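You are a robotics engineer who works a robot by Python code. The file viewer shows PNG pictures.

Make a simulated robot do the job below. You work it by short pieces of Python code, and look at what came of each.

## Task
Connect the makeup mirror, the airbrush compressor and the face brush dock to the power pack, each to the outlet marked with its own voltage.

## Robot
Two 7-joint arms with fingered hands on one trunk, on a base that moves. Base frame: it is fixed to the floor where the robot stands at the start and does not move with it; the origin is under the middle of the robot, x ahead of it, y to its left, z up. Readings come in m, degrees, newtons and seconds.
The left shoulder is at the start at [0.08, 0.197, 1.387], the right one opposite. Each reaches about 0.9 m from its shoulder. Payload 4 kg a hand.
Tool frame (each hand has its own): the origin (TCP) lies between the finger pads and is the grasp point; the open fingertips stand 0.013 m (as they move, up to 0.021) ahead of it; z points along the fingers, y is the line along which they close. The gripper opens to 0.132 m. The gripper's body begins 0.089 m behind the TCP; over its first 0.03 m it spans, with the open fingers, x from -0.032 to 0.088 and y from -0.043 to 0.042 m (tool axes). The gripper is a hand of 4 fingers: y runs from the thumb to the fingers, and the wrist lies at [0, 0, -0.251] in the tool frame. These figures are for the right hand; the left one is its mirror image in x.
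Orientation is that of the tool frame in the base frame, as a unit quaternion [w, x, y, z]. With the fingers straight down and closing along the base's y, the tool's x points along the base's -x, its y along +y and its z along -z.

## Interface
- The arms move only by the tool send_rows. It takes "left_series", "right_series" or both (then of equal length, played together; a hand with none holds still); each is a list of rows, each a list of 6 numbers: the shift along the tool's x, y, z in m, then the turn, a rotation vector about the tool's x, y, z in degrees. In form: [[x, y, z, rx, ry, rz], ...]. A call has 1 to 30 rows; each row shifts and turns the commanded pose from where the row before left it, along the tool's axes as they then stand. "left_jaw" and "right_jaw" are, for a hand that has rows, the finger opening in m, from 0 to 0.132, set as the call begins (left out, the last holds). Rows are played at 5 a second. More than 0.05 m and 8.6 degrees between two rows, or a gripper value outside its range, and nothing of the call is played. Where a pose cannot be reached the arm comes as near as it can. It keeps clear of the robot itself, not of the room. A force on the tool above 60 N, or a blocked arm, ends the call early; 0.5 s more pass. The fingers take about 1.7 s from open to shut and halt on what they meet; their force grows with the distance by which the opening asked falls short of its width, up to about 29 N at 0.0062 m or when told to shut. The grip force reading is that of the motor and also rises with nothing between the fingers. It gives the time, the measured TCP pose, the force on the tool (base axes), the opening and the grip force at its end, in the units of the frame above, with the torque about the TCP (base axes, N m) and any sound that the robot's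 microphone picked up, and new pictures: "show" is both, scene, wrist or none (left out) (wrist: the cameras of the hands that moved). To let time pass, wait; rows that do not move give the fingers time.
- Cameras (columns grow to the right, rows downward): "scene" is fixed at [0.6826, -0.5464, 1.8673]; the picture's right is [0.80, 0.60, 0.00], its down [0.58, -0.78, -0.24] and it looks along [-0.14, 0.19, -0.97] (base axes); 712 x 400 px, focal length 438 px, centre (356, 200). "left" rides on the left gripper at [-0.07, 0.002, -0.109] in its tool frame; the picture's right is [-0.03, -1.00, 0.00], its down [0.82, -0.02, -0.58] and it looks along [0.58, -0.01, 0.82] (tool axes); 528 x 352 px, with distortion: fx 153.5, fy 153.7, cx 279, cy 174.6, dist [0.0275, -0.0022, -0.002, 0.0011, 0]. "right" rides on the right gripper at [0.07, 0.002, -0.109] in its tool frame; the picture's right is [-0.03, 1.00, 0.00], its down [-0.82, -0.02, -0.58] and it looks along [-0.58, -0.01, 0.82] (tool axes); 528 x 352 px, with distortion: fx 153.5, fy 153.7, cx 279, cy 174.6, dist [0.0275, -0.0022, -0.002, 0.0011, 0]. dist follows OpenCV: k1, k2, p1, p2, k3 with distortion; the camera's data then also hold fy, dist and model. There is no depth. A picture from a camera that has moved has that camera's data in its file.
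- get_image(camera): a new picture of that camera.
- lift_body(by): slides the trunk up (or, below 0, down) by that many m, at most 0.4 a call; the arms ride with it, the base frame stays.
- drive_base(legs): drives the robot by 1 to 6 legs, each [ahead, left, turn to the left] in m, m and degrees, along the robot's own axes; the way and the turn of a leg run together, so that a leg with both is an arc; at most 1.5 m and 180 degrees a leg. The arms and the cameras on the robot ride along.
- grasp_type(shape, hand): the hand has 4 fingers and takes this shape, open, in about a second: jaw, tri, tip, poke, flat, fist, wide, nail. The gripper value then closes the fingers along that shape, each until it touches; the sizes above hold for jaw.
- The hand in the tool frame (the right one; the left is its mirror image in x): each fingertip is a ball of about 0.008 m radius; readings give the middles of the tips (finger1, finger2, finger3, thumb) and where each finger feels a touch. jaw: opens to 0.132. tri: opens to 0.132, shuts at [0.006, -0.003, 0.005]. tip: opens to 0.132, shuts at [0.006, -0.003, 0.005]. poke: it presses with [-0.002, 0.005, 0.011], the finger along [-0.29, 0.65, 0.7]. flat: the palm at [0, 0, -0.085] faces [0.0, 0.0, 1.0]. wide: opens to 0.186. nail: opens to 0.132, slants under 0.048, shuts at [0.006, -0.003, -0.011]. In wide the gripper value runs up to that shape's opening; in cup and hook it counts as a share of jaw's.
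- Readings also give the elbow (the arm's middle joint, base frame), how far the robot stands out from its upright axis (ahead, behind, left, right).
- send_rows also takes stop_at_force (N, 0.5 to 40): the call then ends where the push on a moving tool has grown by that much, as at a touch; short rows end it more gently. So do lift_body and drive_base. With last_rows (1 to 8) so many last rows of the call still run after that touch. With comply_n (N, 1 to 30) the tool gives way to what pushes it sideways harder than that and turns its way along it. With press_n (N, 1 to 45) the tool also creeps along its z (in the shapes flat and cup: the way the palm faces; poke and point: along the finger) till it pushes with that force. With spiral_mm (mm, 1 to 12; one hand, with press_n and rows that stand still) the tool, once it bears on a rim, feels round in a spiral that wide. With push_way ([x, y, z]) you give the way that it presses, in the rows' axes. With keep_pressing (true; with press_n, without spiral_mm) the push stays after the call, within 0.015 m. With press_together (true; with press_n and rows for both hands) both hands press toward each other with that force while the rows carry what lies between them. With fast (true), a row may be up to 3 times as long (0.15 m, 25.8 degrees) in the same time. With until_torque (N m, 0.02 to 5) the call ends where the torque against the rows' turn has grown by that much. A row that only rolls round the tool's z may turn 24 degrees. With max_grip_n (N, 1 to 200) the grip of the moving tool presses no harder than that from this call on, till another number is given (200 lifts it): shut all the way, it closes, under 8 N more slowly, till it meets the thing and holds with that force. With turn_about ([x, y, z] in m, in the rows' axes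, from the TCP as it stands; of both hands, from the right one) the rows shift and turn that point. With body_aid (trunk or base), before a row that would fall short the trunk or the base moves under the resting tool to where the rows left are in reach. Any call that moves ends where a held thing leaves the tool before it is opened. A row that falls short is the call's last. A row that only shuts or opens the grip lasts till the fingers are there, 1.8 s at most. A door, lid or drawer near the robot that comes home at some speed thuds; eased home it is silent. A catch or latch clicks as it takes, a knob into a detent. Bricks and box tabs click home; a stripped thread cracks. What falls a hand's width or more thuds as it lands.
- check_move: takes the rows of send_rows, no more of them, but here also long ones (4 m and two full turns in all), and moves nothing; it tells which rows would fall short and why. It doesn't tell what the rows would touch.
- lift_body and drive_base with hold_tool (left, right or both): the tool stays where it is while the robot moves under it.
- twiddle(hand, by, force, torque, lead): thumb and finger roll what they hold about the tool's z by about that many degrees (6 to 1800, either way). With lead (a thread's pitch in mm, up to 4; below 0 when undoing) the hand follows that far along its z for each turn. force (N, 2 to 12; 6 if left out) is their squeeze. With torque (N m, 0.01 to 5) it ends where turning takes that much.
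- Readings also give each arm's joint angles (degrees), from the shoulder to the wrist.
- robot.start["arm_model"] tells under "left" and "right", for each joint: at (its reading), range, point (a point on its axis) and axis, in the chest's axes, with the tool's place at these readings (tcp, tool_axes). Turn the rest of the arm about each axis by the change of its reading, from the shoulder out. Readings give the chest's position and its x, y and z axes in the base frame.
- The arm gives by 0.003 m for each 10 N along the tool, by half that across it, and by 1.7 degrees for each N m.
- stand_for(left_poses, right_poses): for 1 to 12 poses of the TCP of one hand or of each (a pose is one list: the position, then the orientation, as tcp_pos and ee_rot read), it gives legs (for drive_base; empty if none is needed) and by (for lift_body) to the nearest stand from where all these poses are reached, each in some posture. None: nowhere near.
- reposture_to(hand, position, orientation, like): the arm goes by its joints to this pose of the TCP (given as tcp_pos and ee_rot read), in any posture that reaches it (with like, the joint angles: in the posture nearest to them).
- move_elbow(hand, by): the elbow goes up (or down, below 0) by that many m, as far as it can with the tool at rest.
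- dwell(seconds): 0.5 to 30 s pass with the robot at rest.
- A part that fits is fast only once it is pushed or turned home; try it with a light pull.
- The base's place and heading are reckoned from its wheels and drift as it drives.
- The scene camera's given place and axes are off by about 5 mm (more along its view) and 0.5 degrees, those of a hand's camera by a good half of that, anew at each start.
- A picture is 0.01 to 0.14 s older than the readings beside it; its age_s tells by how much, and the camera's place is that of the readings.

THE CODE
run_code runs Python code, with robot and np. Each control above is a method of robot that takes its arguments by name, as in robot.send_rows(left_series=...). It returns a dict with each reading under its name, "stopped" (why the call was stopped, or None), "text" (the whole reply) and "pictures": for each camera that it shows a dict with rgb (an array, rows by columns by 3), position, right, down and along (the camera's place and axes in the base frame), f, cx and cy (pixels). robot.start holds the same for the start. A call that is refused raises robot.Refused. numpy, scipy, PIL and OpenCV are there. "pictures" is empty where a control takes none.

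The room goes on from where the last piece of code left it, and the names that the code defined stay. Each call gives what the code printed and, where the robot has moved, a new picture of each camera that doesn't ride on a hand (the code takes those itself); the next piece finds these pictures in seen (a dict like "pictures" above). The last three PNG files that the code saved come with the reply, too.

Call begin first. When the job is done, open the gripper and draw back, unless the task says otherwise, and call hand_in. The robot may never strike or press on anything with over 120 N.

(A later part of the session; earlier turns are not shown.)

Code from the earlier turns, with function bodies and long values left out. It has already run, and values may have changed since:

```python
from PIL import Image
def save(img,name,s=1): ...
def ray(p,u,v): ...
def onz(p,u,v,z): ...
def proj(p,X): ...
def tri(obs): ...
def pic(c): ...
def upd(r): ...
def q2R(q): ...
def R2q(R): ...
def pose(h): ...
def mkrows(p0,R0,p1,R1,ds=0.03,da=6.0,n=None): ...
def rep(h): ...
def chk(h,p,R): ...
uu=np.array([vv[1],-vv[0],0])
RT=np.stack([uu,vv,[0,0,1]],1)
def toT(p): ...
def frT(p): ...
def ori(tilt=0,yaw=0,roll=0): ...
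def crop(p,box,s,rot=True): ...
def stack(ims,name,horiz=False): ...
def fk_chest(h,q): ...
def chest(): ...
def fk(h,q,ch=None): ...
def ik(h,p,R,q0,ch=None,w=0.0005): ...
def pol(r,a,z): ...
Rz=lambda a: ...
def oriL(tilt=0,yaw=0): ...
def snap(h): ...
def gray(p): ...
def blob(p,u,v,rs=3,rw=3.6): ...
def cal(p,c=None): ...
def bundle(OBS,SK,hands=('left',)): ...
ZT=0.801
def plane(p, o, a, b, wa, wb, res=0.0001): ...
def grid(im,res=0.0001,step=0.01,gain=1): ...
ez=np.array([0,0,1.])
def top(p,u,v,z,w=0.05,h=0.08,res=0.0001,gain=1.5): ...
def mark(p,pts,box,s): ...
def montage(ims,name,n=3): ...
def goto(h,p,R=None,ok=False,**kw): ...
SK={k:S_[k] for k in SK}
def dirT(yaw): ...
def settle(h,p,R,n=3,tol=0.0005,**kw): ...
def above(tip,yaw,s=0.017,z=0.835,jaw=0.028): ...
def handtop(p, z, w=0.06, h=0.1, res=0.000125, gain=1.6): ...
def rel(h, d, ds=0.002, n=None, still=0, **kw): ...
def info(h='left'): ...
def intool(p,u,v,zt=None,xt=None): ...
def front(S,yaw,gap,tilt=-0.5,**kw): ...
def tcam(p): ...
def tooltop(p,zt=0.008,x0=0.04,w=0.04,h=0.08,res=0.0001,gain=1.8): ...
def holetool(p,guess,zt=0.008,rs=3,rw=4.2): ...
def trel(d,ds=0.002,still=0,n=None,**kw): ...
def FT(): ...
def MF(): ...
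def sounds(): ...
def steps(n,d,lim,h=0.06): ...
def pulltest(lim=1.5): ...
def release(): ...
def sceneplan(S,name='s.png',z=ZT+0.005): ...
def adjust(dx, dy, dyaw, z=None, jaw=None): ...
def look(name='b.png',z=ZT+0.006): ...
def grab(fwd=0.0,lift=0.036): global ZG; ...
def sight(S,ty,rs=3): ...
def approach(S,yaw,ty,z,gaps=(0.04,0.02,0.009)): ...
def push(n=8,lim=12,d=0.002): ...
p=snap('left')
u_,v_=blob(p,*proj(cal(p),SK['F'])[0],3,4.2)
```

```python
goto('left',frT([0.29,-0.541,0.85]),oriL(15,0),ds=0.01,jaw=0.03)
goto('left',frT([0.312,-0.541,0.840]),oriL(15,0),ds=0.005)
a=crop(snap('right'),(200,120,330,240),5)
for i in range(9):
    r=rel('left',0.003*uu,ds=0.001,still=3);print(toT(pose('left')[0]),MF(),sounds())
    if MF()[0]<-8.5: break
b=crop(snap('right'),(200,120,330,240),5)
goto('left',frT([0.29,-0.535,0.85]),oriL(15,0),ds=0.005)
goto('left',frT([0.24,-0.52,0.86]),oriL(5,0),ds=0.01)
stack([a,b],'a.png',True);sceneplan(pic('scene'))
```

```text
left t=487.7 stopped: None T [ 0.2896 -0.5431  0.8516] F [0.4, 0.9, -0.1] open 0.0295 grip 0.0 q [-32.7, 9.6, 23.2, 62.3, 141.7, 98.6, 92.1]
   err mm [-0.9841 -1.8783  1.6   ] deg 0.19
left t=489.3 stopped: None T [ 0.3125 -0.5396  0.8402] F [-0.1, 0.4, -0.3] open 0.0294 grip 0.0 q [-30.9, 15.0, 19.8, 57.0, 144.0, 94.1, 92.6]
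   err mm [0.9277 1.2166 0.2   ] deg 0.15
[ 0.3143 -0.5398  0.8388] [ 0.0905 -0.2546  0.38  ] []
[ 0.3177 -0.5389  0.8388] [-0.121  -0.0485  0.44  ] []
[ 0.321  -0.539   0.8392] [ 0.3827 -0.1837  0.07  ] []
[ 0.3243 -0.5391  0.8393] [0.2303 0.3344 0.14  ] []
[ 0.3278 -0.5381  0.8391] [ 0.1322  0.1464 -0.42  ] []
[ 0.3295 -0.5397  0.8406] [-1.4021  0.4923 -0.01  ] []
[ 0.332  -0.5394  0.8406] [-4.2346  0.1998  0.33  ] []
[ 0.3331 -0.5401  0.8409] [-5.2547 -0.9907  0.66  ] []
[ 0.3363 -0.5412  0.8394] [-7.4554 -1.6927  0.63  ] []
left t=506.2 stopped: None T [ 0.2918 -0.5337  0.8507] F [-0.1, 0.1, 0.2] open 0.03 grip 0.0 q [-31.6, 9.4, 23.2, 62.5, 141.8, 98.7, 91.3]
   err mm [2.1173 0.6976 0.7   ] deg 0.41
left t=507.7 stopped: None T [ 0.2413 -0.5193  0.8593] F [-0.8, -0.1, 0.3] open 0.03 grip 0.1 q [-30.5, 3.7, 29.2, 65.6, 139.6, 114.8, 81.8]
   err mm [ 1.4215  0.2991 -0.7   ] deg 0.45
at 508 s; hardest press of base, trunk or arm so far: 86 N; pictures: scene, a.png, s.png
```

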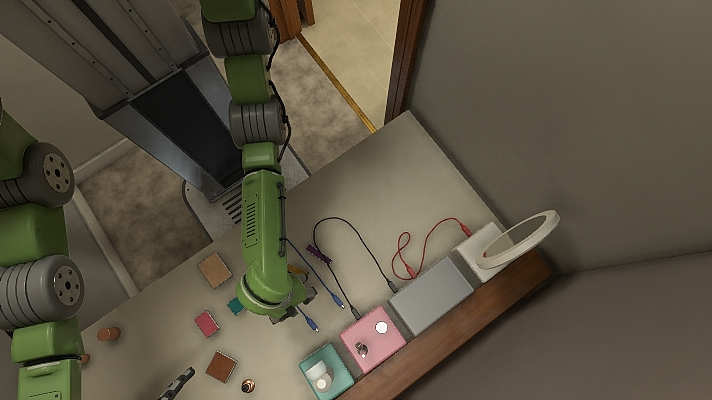

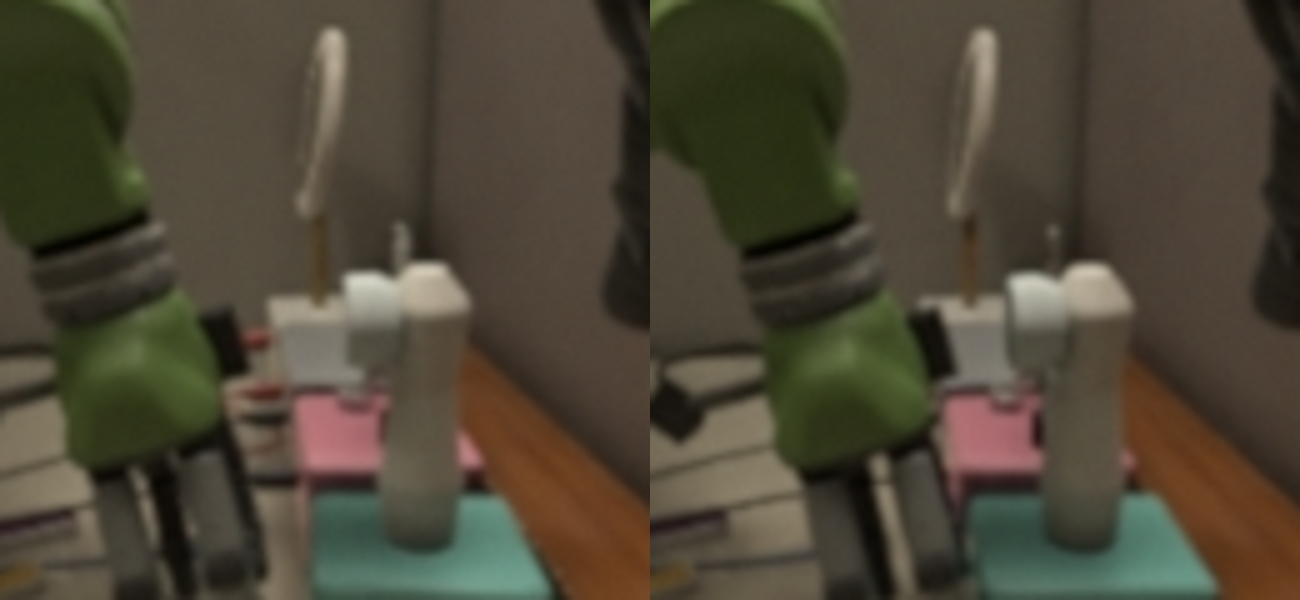

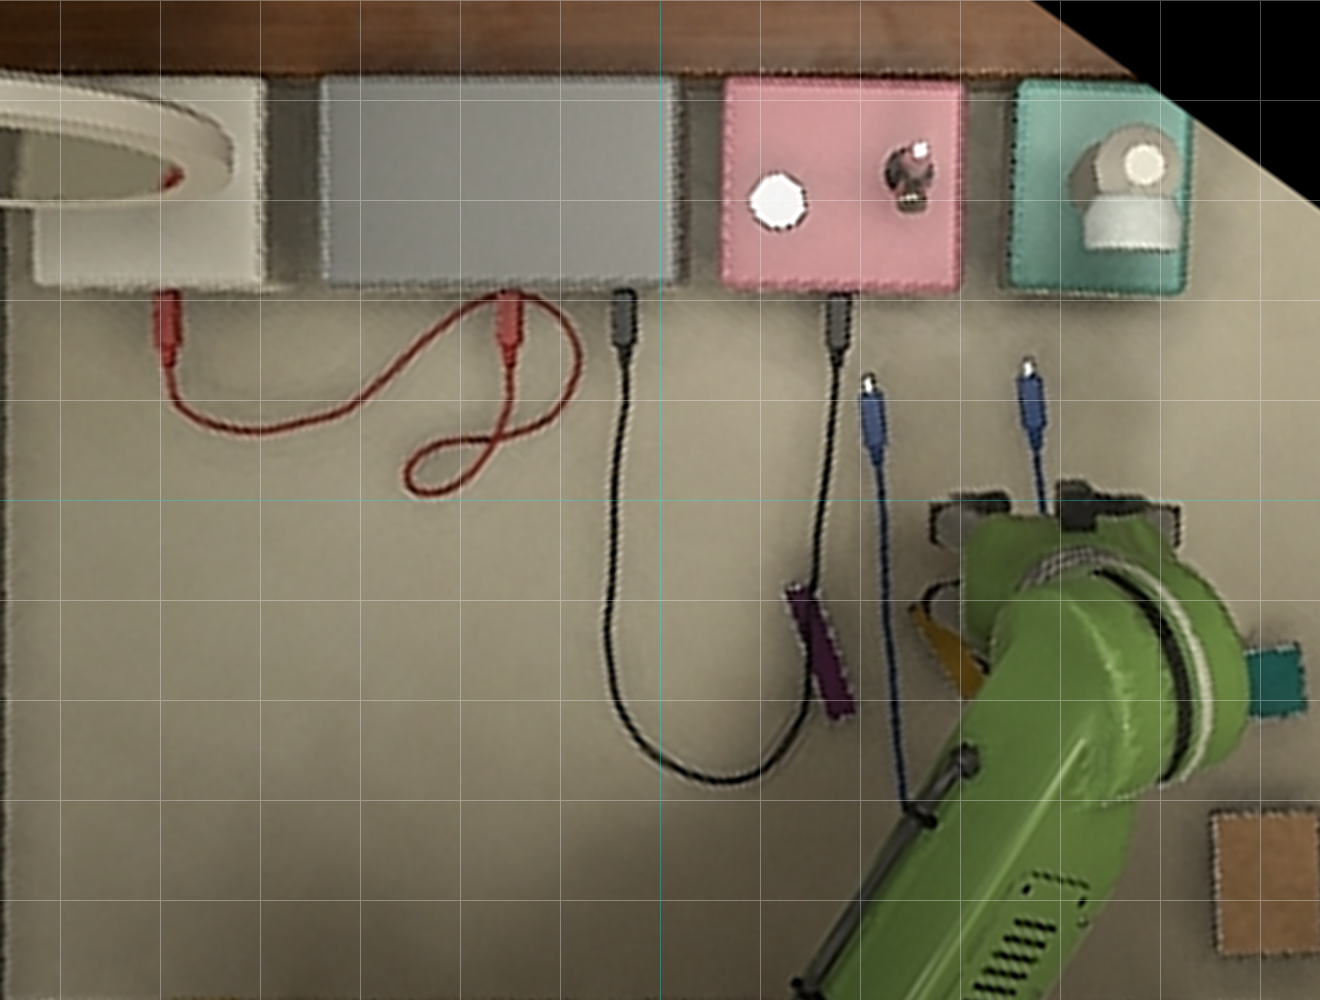

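```python
c_=np.array([0.329,-0.5171,0])-dirT(6.8)*0.0485
goto('left',frT([c_[0],c_[1],0.845]),oriL(-0.5,6.8),ds=0.01,jaw=0.022)
goto('left',frT([c_[0],c_[1],0.827]),oriL(-0.5,6.8),ds=0.004)
look()
```

```text
left t=509.2 stopped: None T [ 0.28   -0.5245  0.8447] F [0.3, 0.1, -0.3] open 0.0218 grip 0.1 q [-27.3, 20.1, 20.6, 50.1, 143.8, 111.9, 86.7]
   err mm [-1.2894 -1.3462 -0.3   ] deg 0.67
left t=510.5 stopped: None T [ 0.2806 -0.5217  0.828 ] F [0.2, -0.4, -0.3] open 0.0218 grip 0.0 q [-27.2, 20.8, 18.1, 49.4, 145.8, 107.2, 89.4]
   err mm [0.1106 1.1538 1.    ] deg 0.44
at 511 s; hardest press of base, trunk or arm so far: 86 N; pictures: scene, b.png
```

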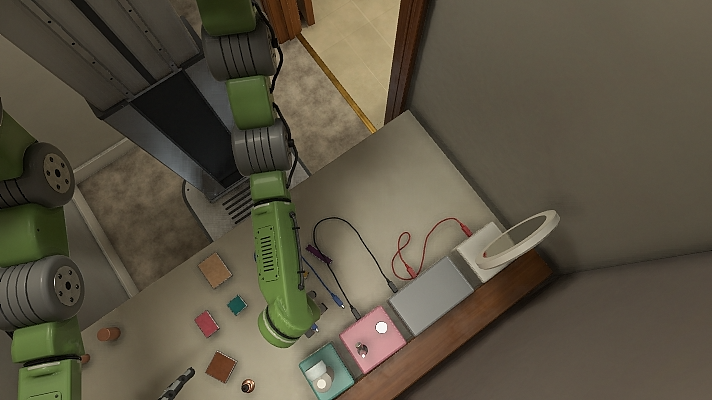

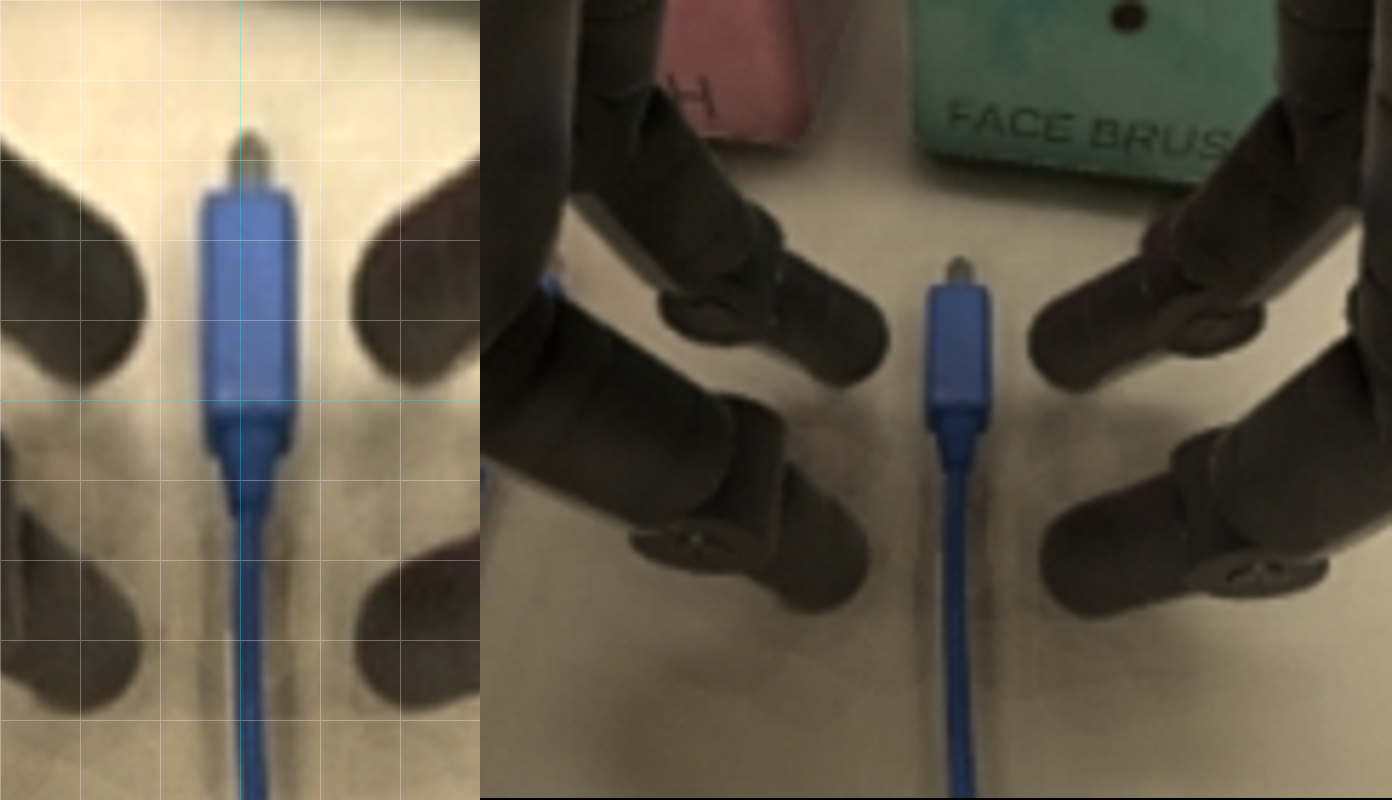

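```python
grab(0.004,lift=0.036)
```

```text
left t=514.8 stopped: stopped in row 13 (left hand): the force on the tool changed by as much as was asked; the commanded pose now lies on the row's line, as far along as the tool got T [ 0.285  -0.5222  0.8148] F [0.3, -1.7, 0.0] open 0.0218 grip 0.1 q [-27.1, 23.4, 15.2, 46.8, 147.7, 103.1, 91.2]
   tips [[-0.0187, 0.019, 0.0055], [0.017, 0.0188, 0.0045], [0.0178, -0.0193, 0.0054], [-0.0187, -0.0195, 0.0054]] M [0.0, -0.01, 0.06]
left t=518.0 stopped: None T [ 0.285  -0.5227  0.8145] F [0.3, -1.5, 2.7] open 0.0 grip 29.3 q [-27.0, 23.3, 15.3, 46.9, 147.7, 103.2, 91.1]
   tips [[-0.019, 0.0057, 0.0064], [0.018, 0.0127, 0.0051], [0.0181, -0.0093, 0.0055], [-0.0184, -0.0004, 0.0046]] M [-0.02, 0.08, 0.04]
   left_touch: [-, [0.0185, 0.008, 0.0059], [0.0178, -0.0043, 0.0049], -]
[ 0.4222 -0.643   2.54  ]
left t=520.5 stopped: None T [ 0.2868 -0.5228  0.8499] F [-0.2, -1.2, -0.3] open 0.0 grip 28.8 q [-27.0, 20.0, 21.0, 50.8, 143.4, 112.0, 86.7]
   tips [[-0.019, 0.0057, 0.0064], [0.018, 0.0127, 0.0051], [0.0181, -0.0093, 0.0055], [-0.0188, -0.0003, 0.005]] M [0.02, -0.02, -0.02]
   left_touch: [-, [0.0176, 0.0071, 0.0053], [0.0183, -0.0057, 0.0044], -]
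at 521 s; hardest press of base, trunk or arm so far: 86 N; pictures: scene, a.png
```

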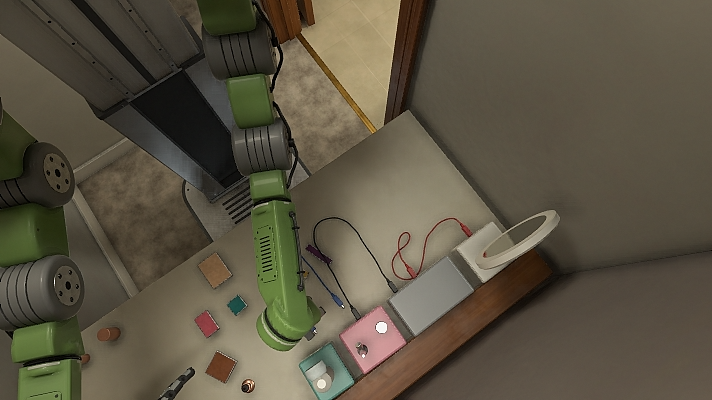

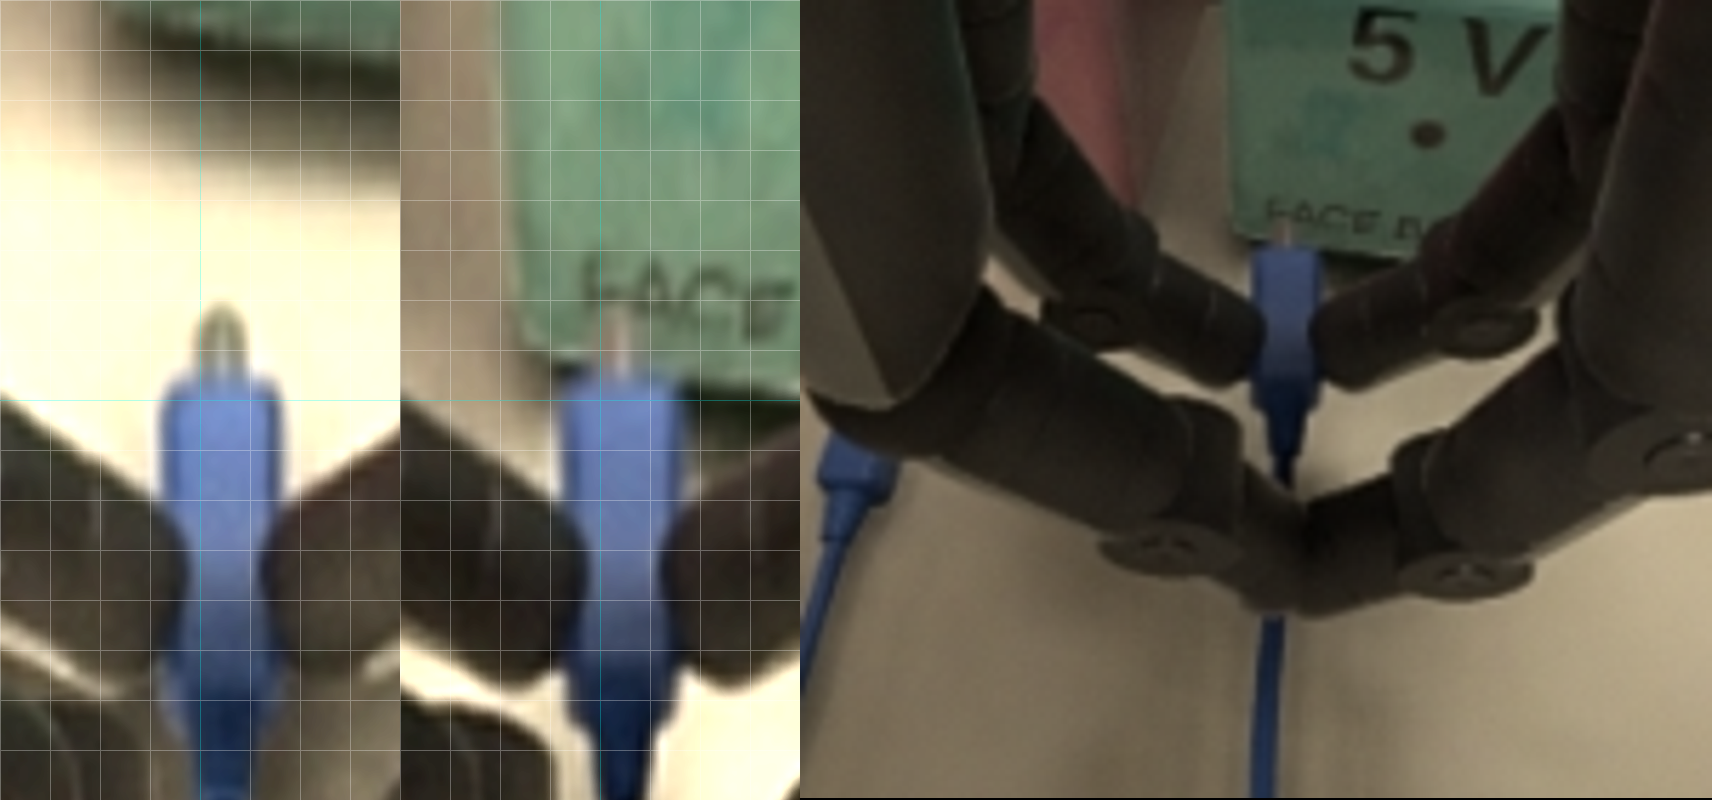

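```python
def trel(d,ds=0.002,still=0,n=None,**kw):
    # x ahead (level), y right, z down
    d=np.array(d,float);n=n or max(1,int(np.ceil(np.linalg.norm(d)/ds)))
    Rm=pose('left')[1];f=Rm[:,0].copy();f[2]=0;f/=np.linalg.norm(f);w=d[0]*f+d[1]*np.cross(f,ez)-d[2]*ez;d=Rm.T@w
    return upd(robot.send_rows(left_series=[[float(x) for x in d/n]+[0,0,0]]*n+[[0]*6]*still,**kw))
def approach(S,yaw,ty,z,gaps=(0.04,0.02,0.009),tilt=-0.5,tx=0.0425):
    R=oriL(tilt,yaw);ims=[];S=S.copy()
    for g in gaps:
        p=S-RT@dirT(yaw)*g-R@np.array([tx,ty,0.008]);p[2]=z
        goto('left',p,R,quiet=True,ds=0.008);trel([0,0,0],still=2);rep('left')
        f,hT=sight(S,ty);ims.append(tooltop(f))
        Sn=f['tcp']+f['R']@hT;S[:2]=Sn[:2]
    stack(ims+[crop(f,(220,120,340,240),6.6)],'a.png',True);return S,hT
S_,hT=approach(frT([0.361,-0.542,0.8430]),-1.0,0.0021,0.8485,gaps=(0.04,0.025,0.012),tilt=2.0,tx=0.047)
crop(snap('right'),(200,120,330,240),7).save('b.png')
```

```text
left t=523.8 stopped: None T [ 0.2726 -0.5386  0.849 ] F [0.1, -0.3, 0.1] open 0.0 grip 28.6 q [-29.8, 16.4, 22.6, 54.0, 142.9, 111.0, 82.0]
tcp [ 0.2726 -0.5386  0.849 ] hole in tool [0.0877 0.0037 0.008 ] -> [ 0.3605 -0.5437  0.844 ] lateral err mm 1.57
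left t=525.6 stopped: None T [ 0.2884 -0.5393  0.8488] F [-0.5, 0.2, -0.4] open 0.0 grip 29.4 q [-29.1, 20.6, 20.3, 50.4, 144.1, 108.8, 82.4]
tcp [ 0.2884 -0.5393  0.8488] hole in tool [0.0725 0.002  0.008 ] -> [ 0.3611 -0.5426  0.8434] lateral err mm -0.12
left t=527.3 stopped: None T [ 0.3017 -0.5391  0.8482] F [-0.7, -0.4, -0.1] open 0.0 grip 29.1 q [-28.1, 24.3, 18.3, 47.4, 145.5, 106.9, 82.4]
tcp [ 0.3017 -0.5391  0.8482] hole in tool [0.0598 0.0026 0.008 ] -> [ 0.3616 -0.5428  0.842 ] lateral err mm 0.54
at 527 s; hardest press of base, trunk or arm so far: 86 N; pictures: scene, a.png, b.png
```

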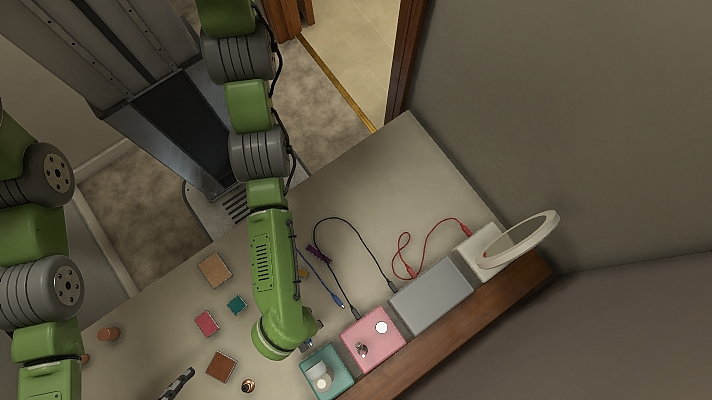

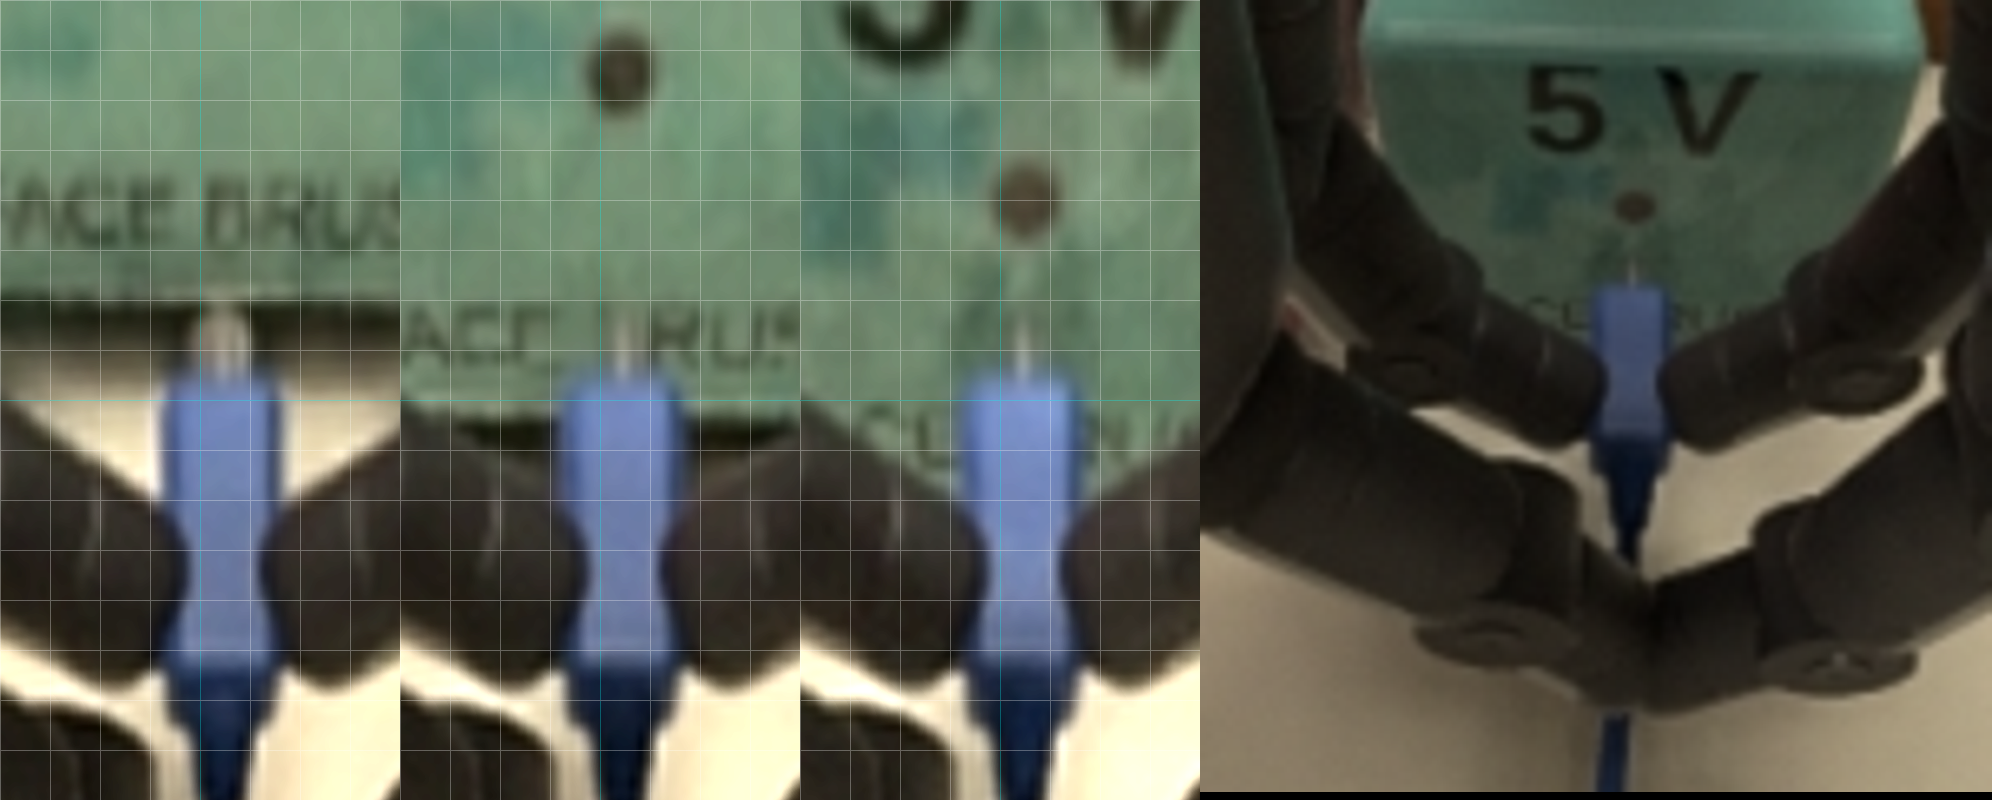

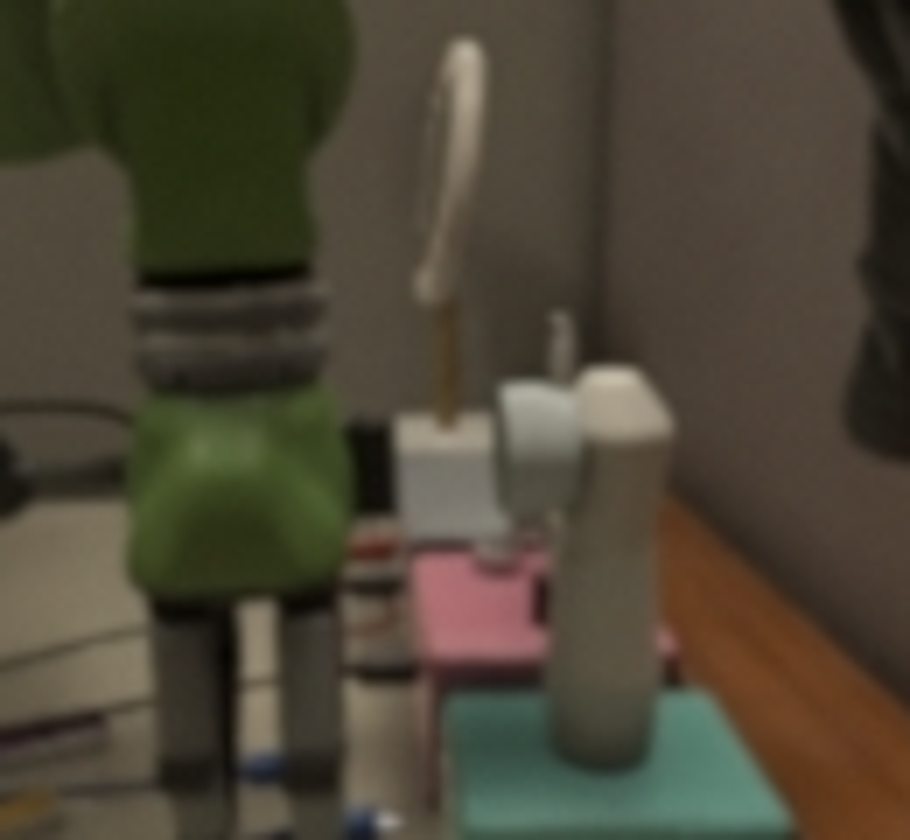

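```python
trel([0.005,0.0004,0],ds=0.001,still=3);f,hT=sight(S_,0.0021,rs=2);a=tooltop(f,h=0.06,w=0.03)
trel([0.001,float(np.clip(hT[1]-0.0021,-0.0007,0.0007)),0],still=3)
steps(5,[0.0018,0,0],1.5);stack([a,Image.open('a.png')],'a.png',True)
```

```text
tcp [ 0.3082 -0.5414  0.8495] hole in tool [0.0552 0.0008 0.008 ] -> [ 0.3635 -0.5432  0.8431] lateral err mm -1.27
[ 0.3087 -0.5395  0.8489] [-0.1008  0.0207 -0.14  ] [0.0, 0.01, 0.02] [] None
[ 0.3116 -0.539   0.8486] [-0.1892  0.0349 -0.43  ] [0.04, -0.02, 0.0] [] None
[ 0.312  -0.5402  0.8489] [ 0.1475 -0.069  -0.18  ] [-0.05, 0.02, -0.02] [] None
[ 0.3136 -0.5395  0.8495] [0.0703 0.0431 0.09  ] [0.03, 0.0, 0.04] [] None
[ 0.3153 -0.5403  0.8492] [-0.2483  0.0897 -0.41  ] [0.01, 0.01, -0.03] [] None
at 538 s; hardest press of base, trunk or arm so far: 86 N; pictures: scene, a.png
```

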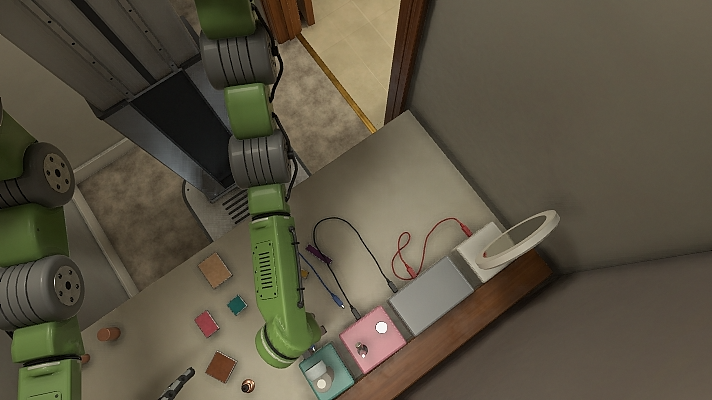

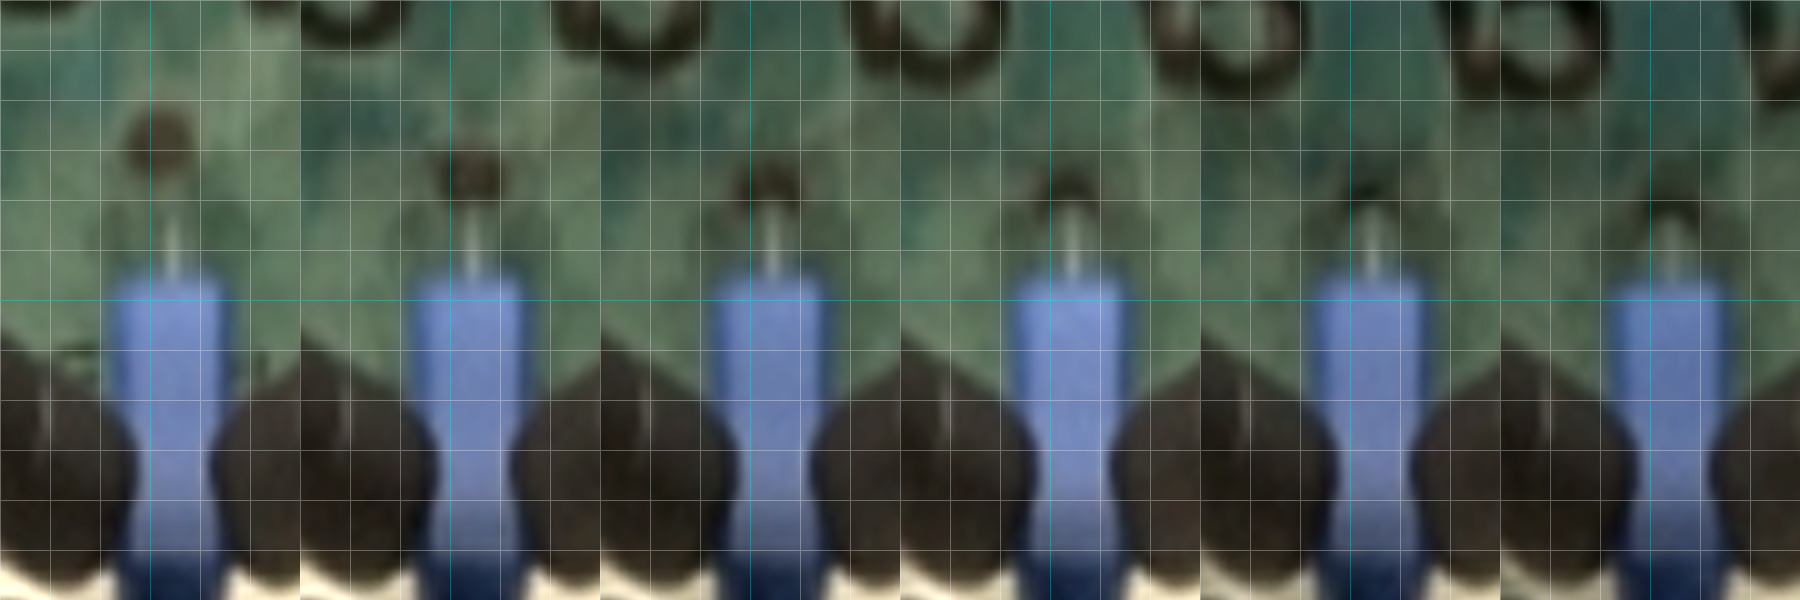

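```python
push(3,lim=7);crop(snap('right'),(200,120,330,240),6).save('b.png')
```

```text
[ 0.316  -0.539   0.8474] [-2.2054 -0.4204 -0.28  ] [0.0, 0.06, -0.03] [] None
[ 0.3179 -0.5393  0.8491] [-3.7361 -0.4192 -0.43  ] [0.02, 0.02, -0.01] [] None
[ 0.3195 -0.5414  0.8496] [-5.9276 -0.2169 -0.13  ] [0.02, 0.05, -0.02] [] None
at 543 s; hardest press of base, trunk or arm so far: 86 N; pictures: scene, a.png, b.png
```

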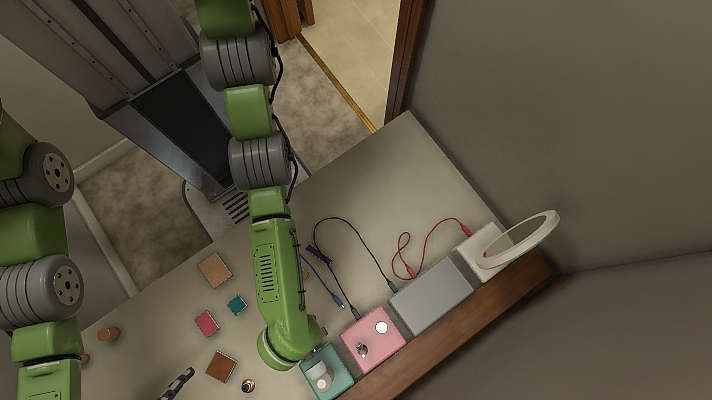

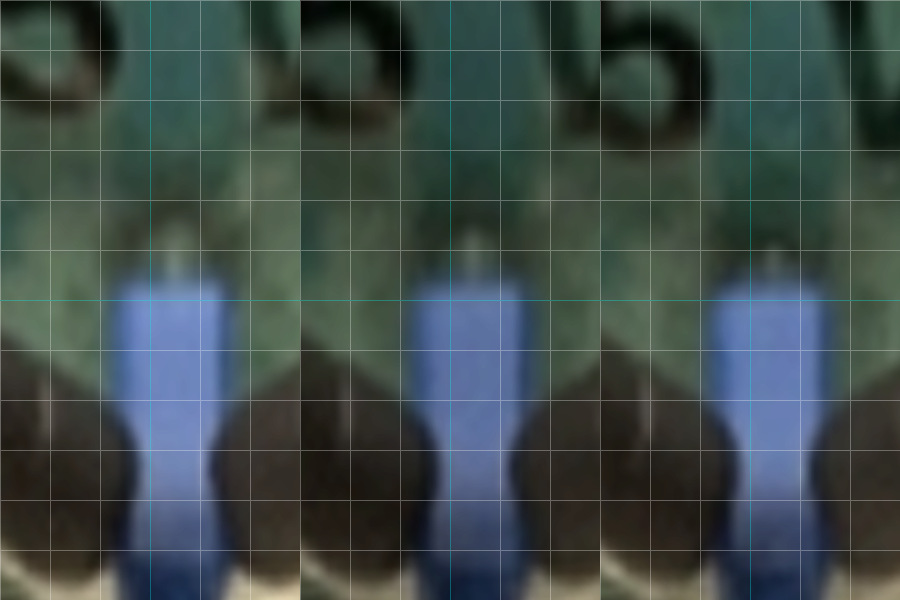

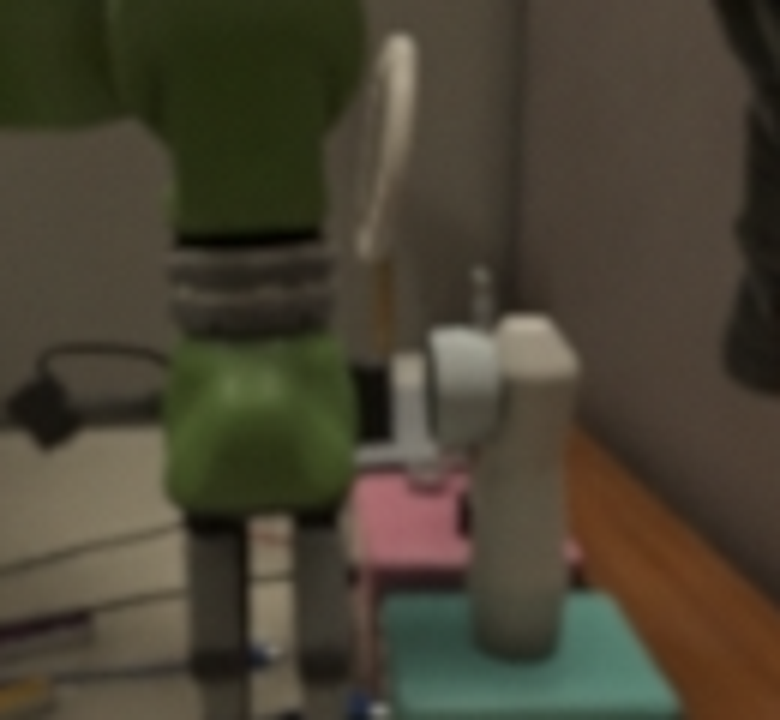

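```python
push(6,lim=12.5);crop(snap('right'),(200,120,330,240),5).save('b.png')
```

```text
[ 0.3212 -0.5405  0.8475] [-8.9207 -0.8324  0.08  ] [0.0, 0.06, -0.04] [] None
[ 0.3216 -0.5386  0.8494] [-11.0506  -1.4597   0.53  ] [0.04, 0.07, -0.06] [] None
[ 0.3267 -0.5401  0.849 ] [-9.0243 -1.7035  0.3   ] [-0.03, 0.03, -0.12] ['heard: snap'] None
[ 0.3263 -0.5405  0.8501] [-10.8969  -1.7154   1.24  ] [-0.01, 0.04, -0.06] [] None
at 549 s; hardest press of base, trunk or arm so far: 86 N; pictures: scene, a.png, b.png
```

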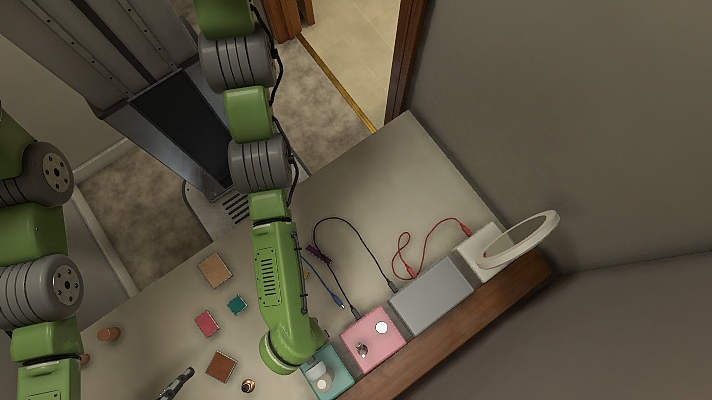

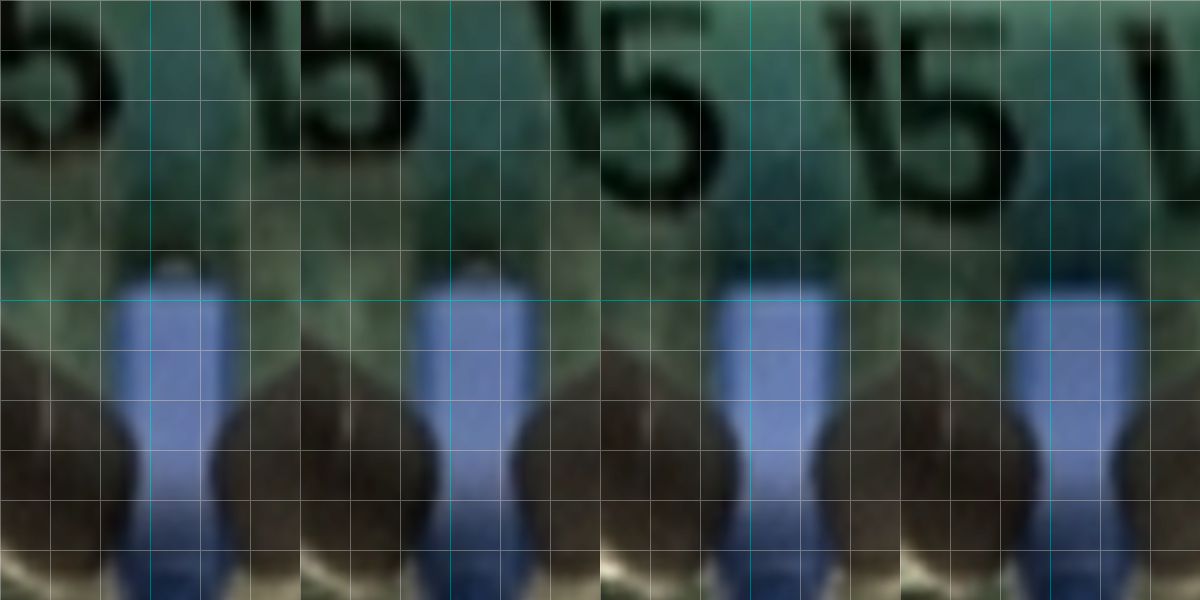

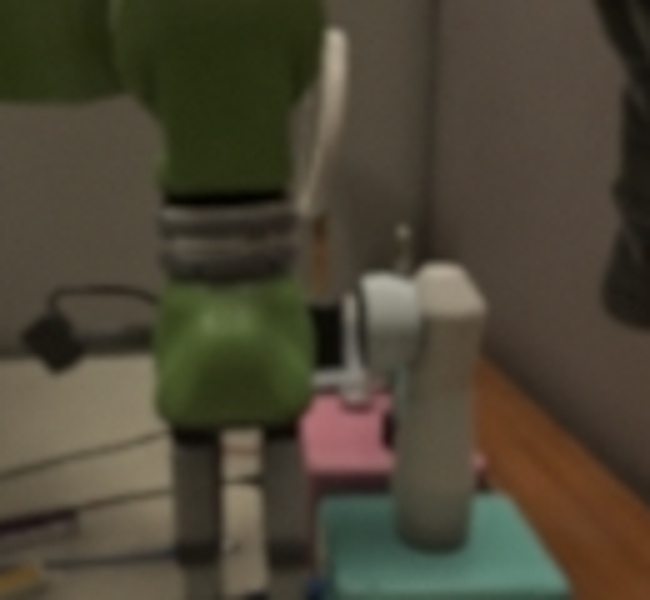

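```python
push(1,d=0.0012);pulltest();Image.open('a.png').save('c.png')
release()
goto('left',frT([0.255,-0.46,0.875]),oriL(0,0),ds=0.012,jaw=0.05)
p=snap('left');stack([top(p,0.29,-0.44,ZT+0.006,w=0.08,h=0.1,res=0.000125),crop(p,(100,20,460,280),3)],'b.png',True)
```

```text
[ 0.3277 -0.542   0.8482] [-12.5762  -2.0754   2.45  ] [0.0, 0.03, -0.05] [] None
[ 0.3272 -0.5421  0.8484] [-7.3906 -1.9659  1.56  ] []
[ 0.3289 -0.5413  0.8494] [-2.5067 -2.6639  0.    ] []
[ 0.3289 -0.5413  0.8492] [-2.2919 -2.6803  0.6   ] []
[ 0.3287 -0.5412  0.8494] [ 0.4973 -2.8835 -0.15  ] []
[ 0.3286 -0.5411  0.8494] [ 0.7418 -2.4608  0.05  ] []
[ 0.3285 -0.5413  0.8494] [ 2.5054 -1.435  -0.24  ] []
[ 0.4925 -0.2331 -0.25  ] [] 0.0261
None [-0.2917 -0.4061 -0.2   ] []
None [0.4116 0.0245 0.7   ] []
left t=565.4 stopped: None T [ 0.2567 -0.4596  0.876 ] F [-0.7, -0.3, -0.5] open 0.0495 grip 0.1 q [-21.5, 4.0, 33.0, 63.1, 136.6, 124.0, 67.4]
   err mm [ 1.7253 -0.1451  1.    ] deg 0.38
at 565 s; hardest press of base, trunk or arm so far: 86 N; pictures: scene, c.png, a.png, b.png
```

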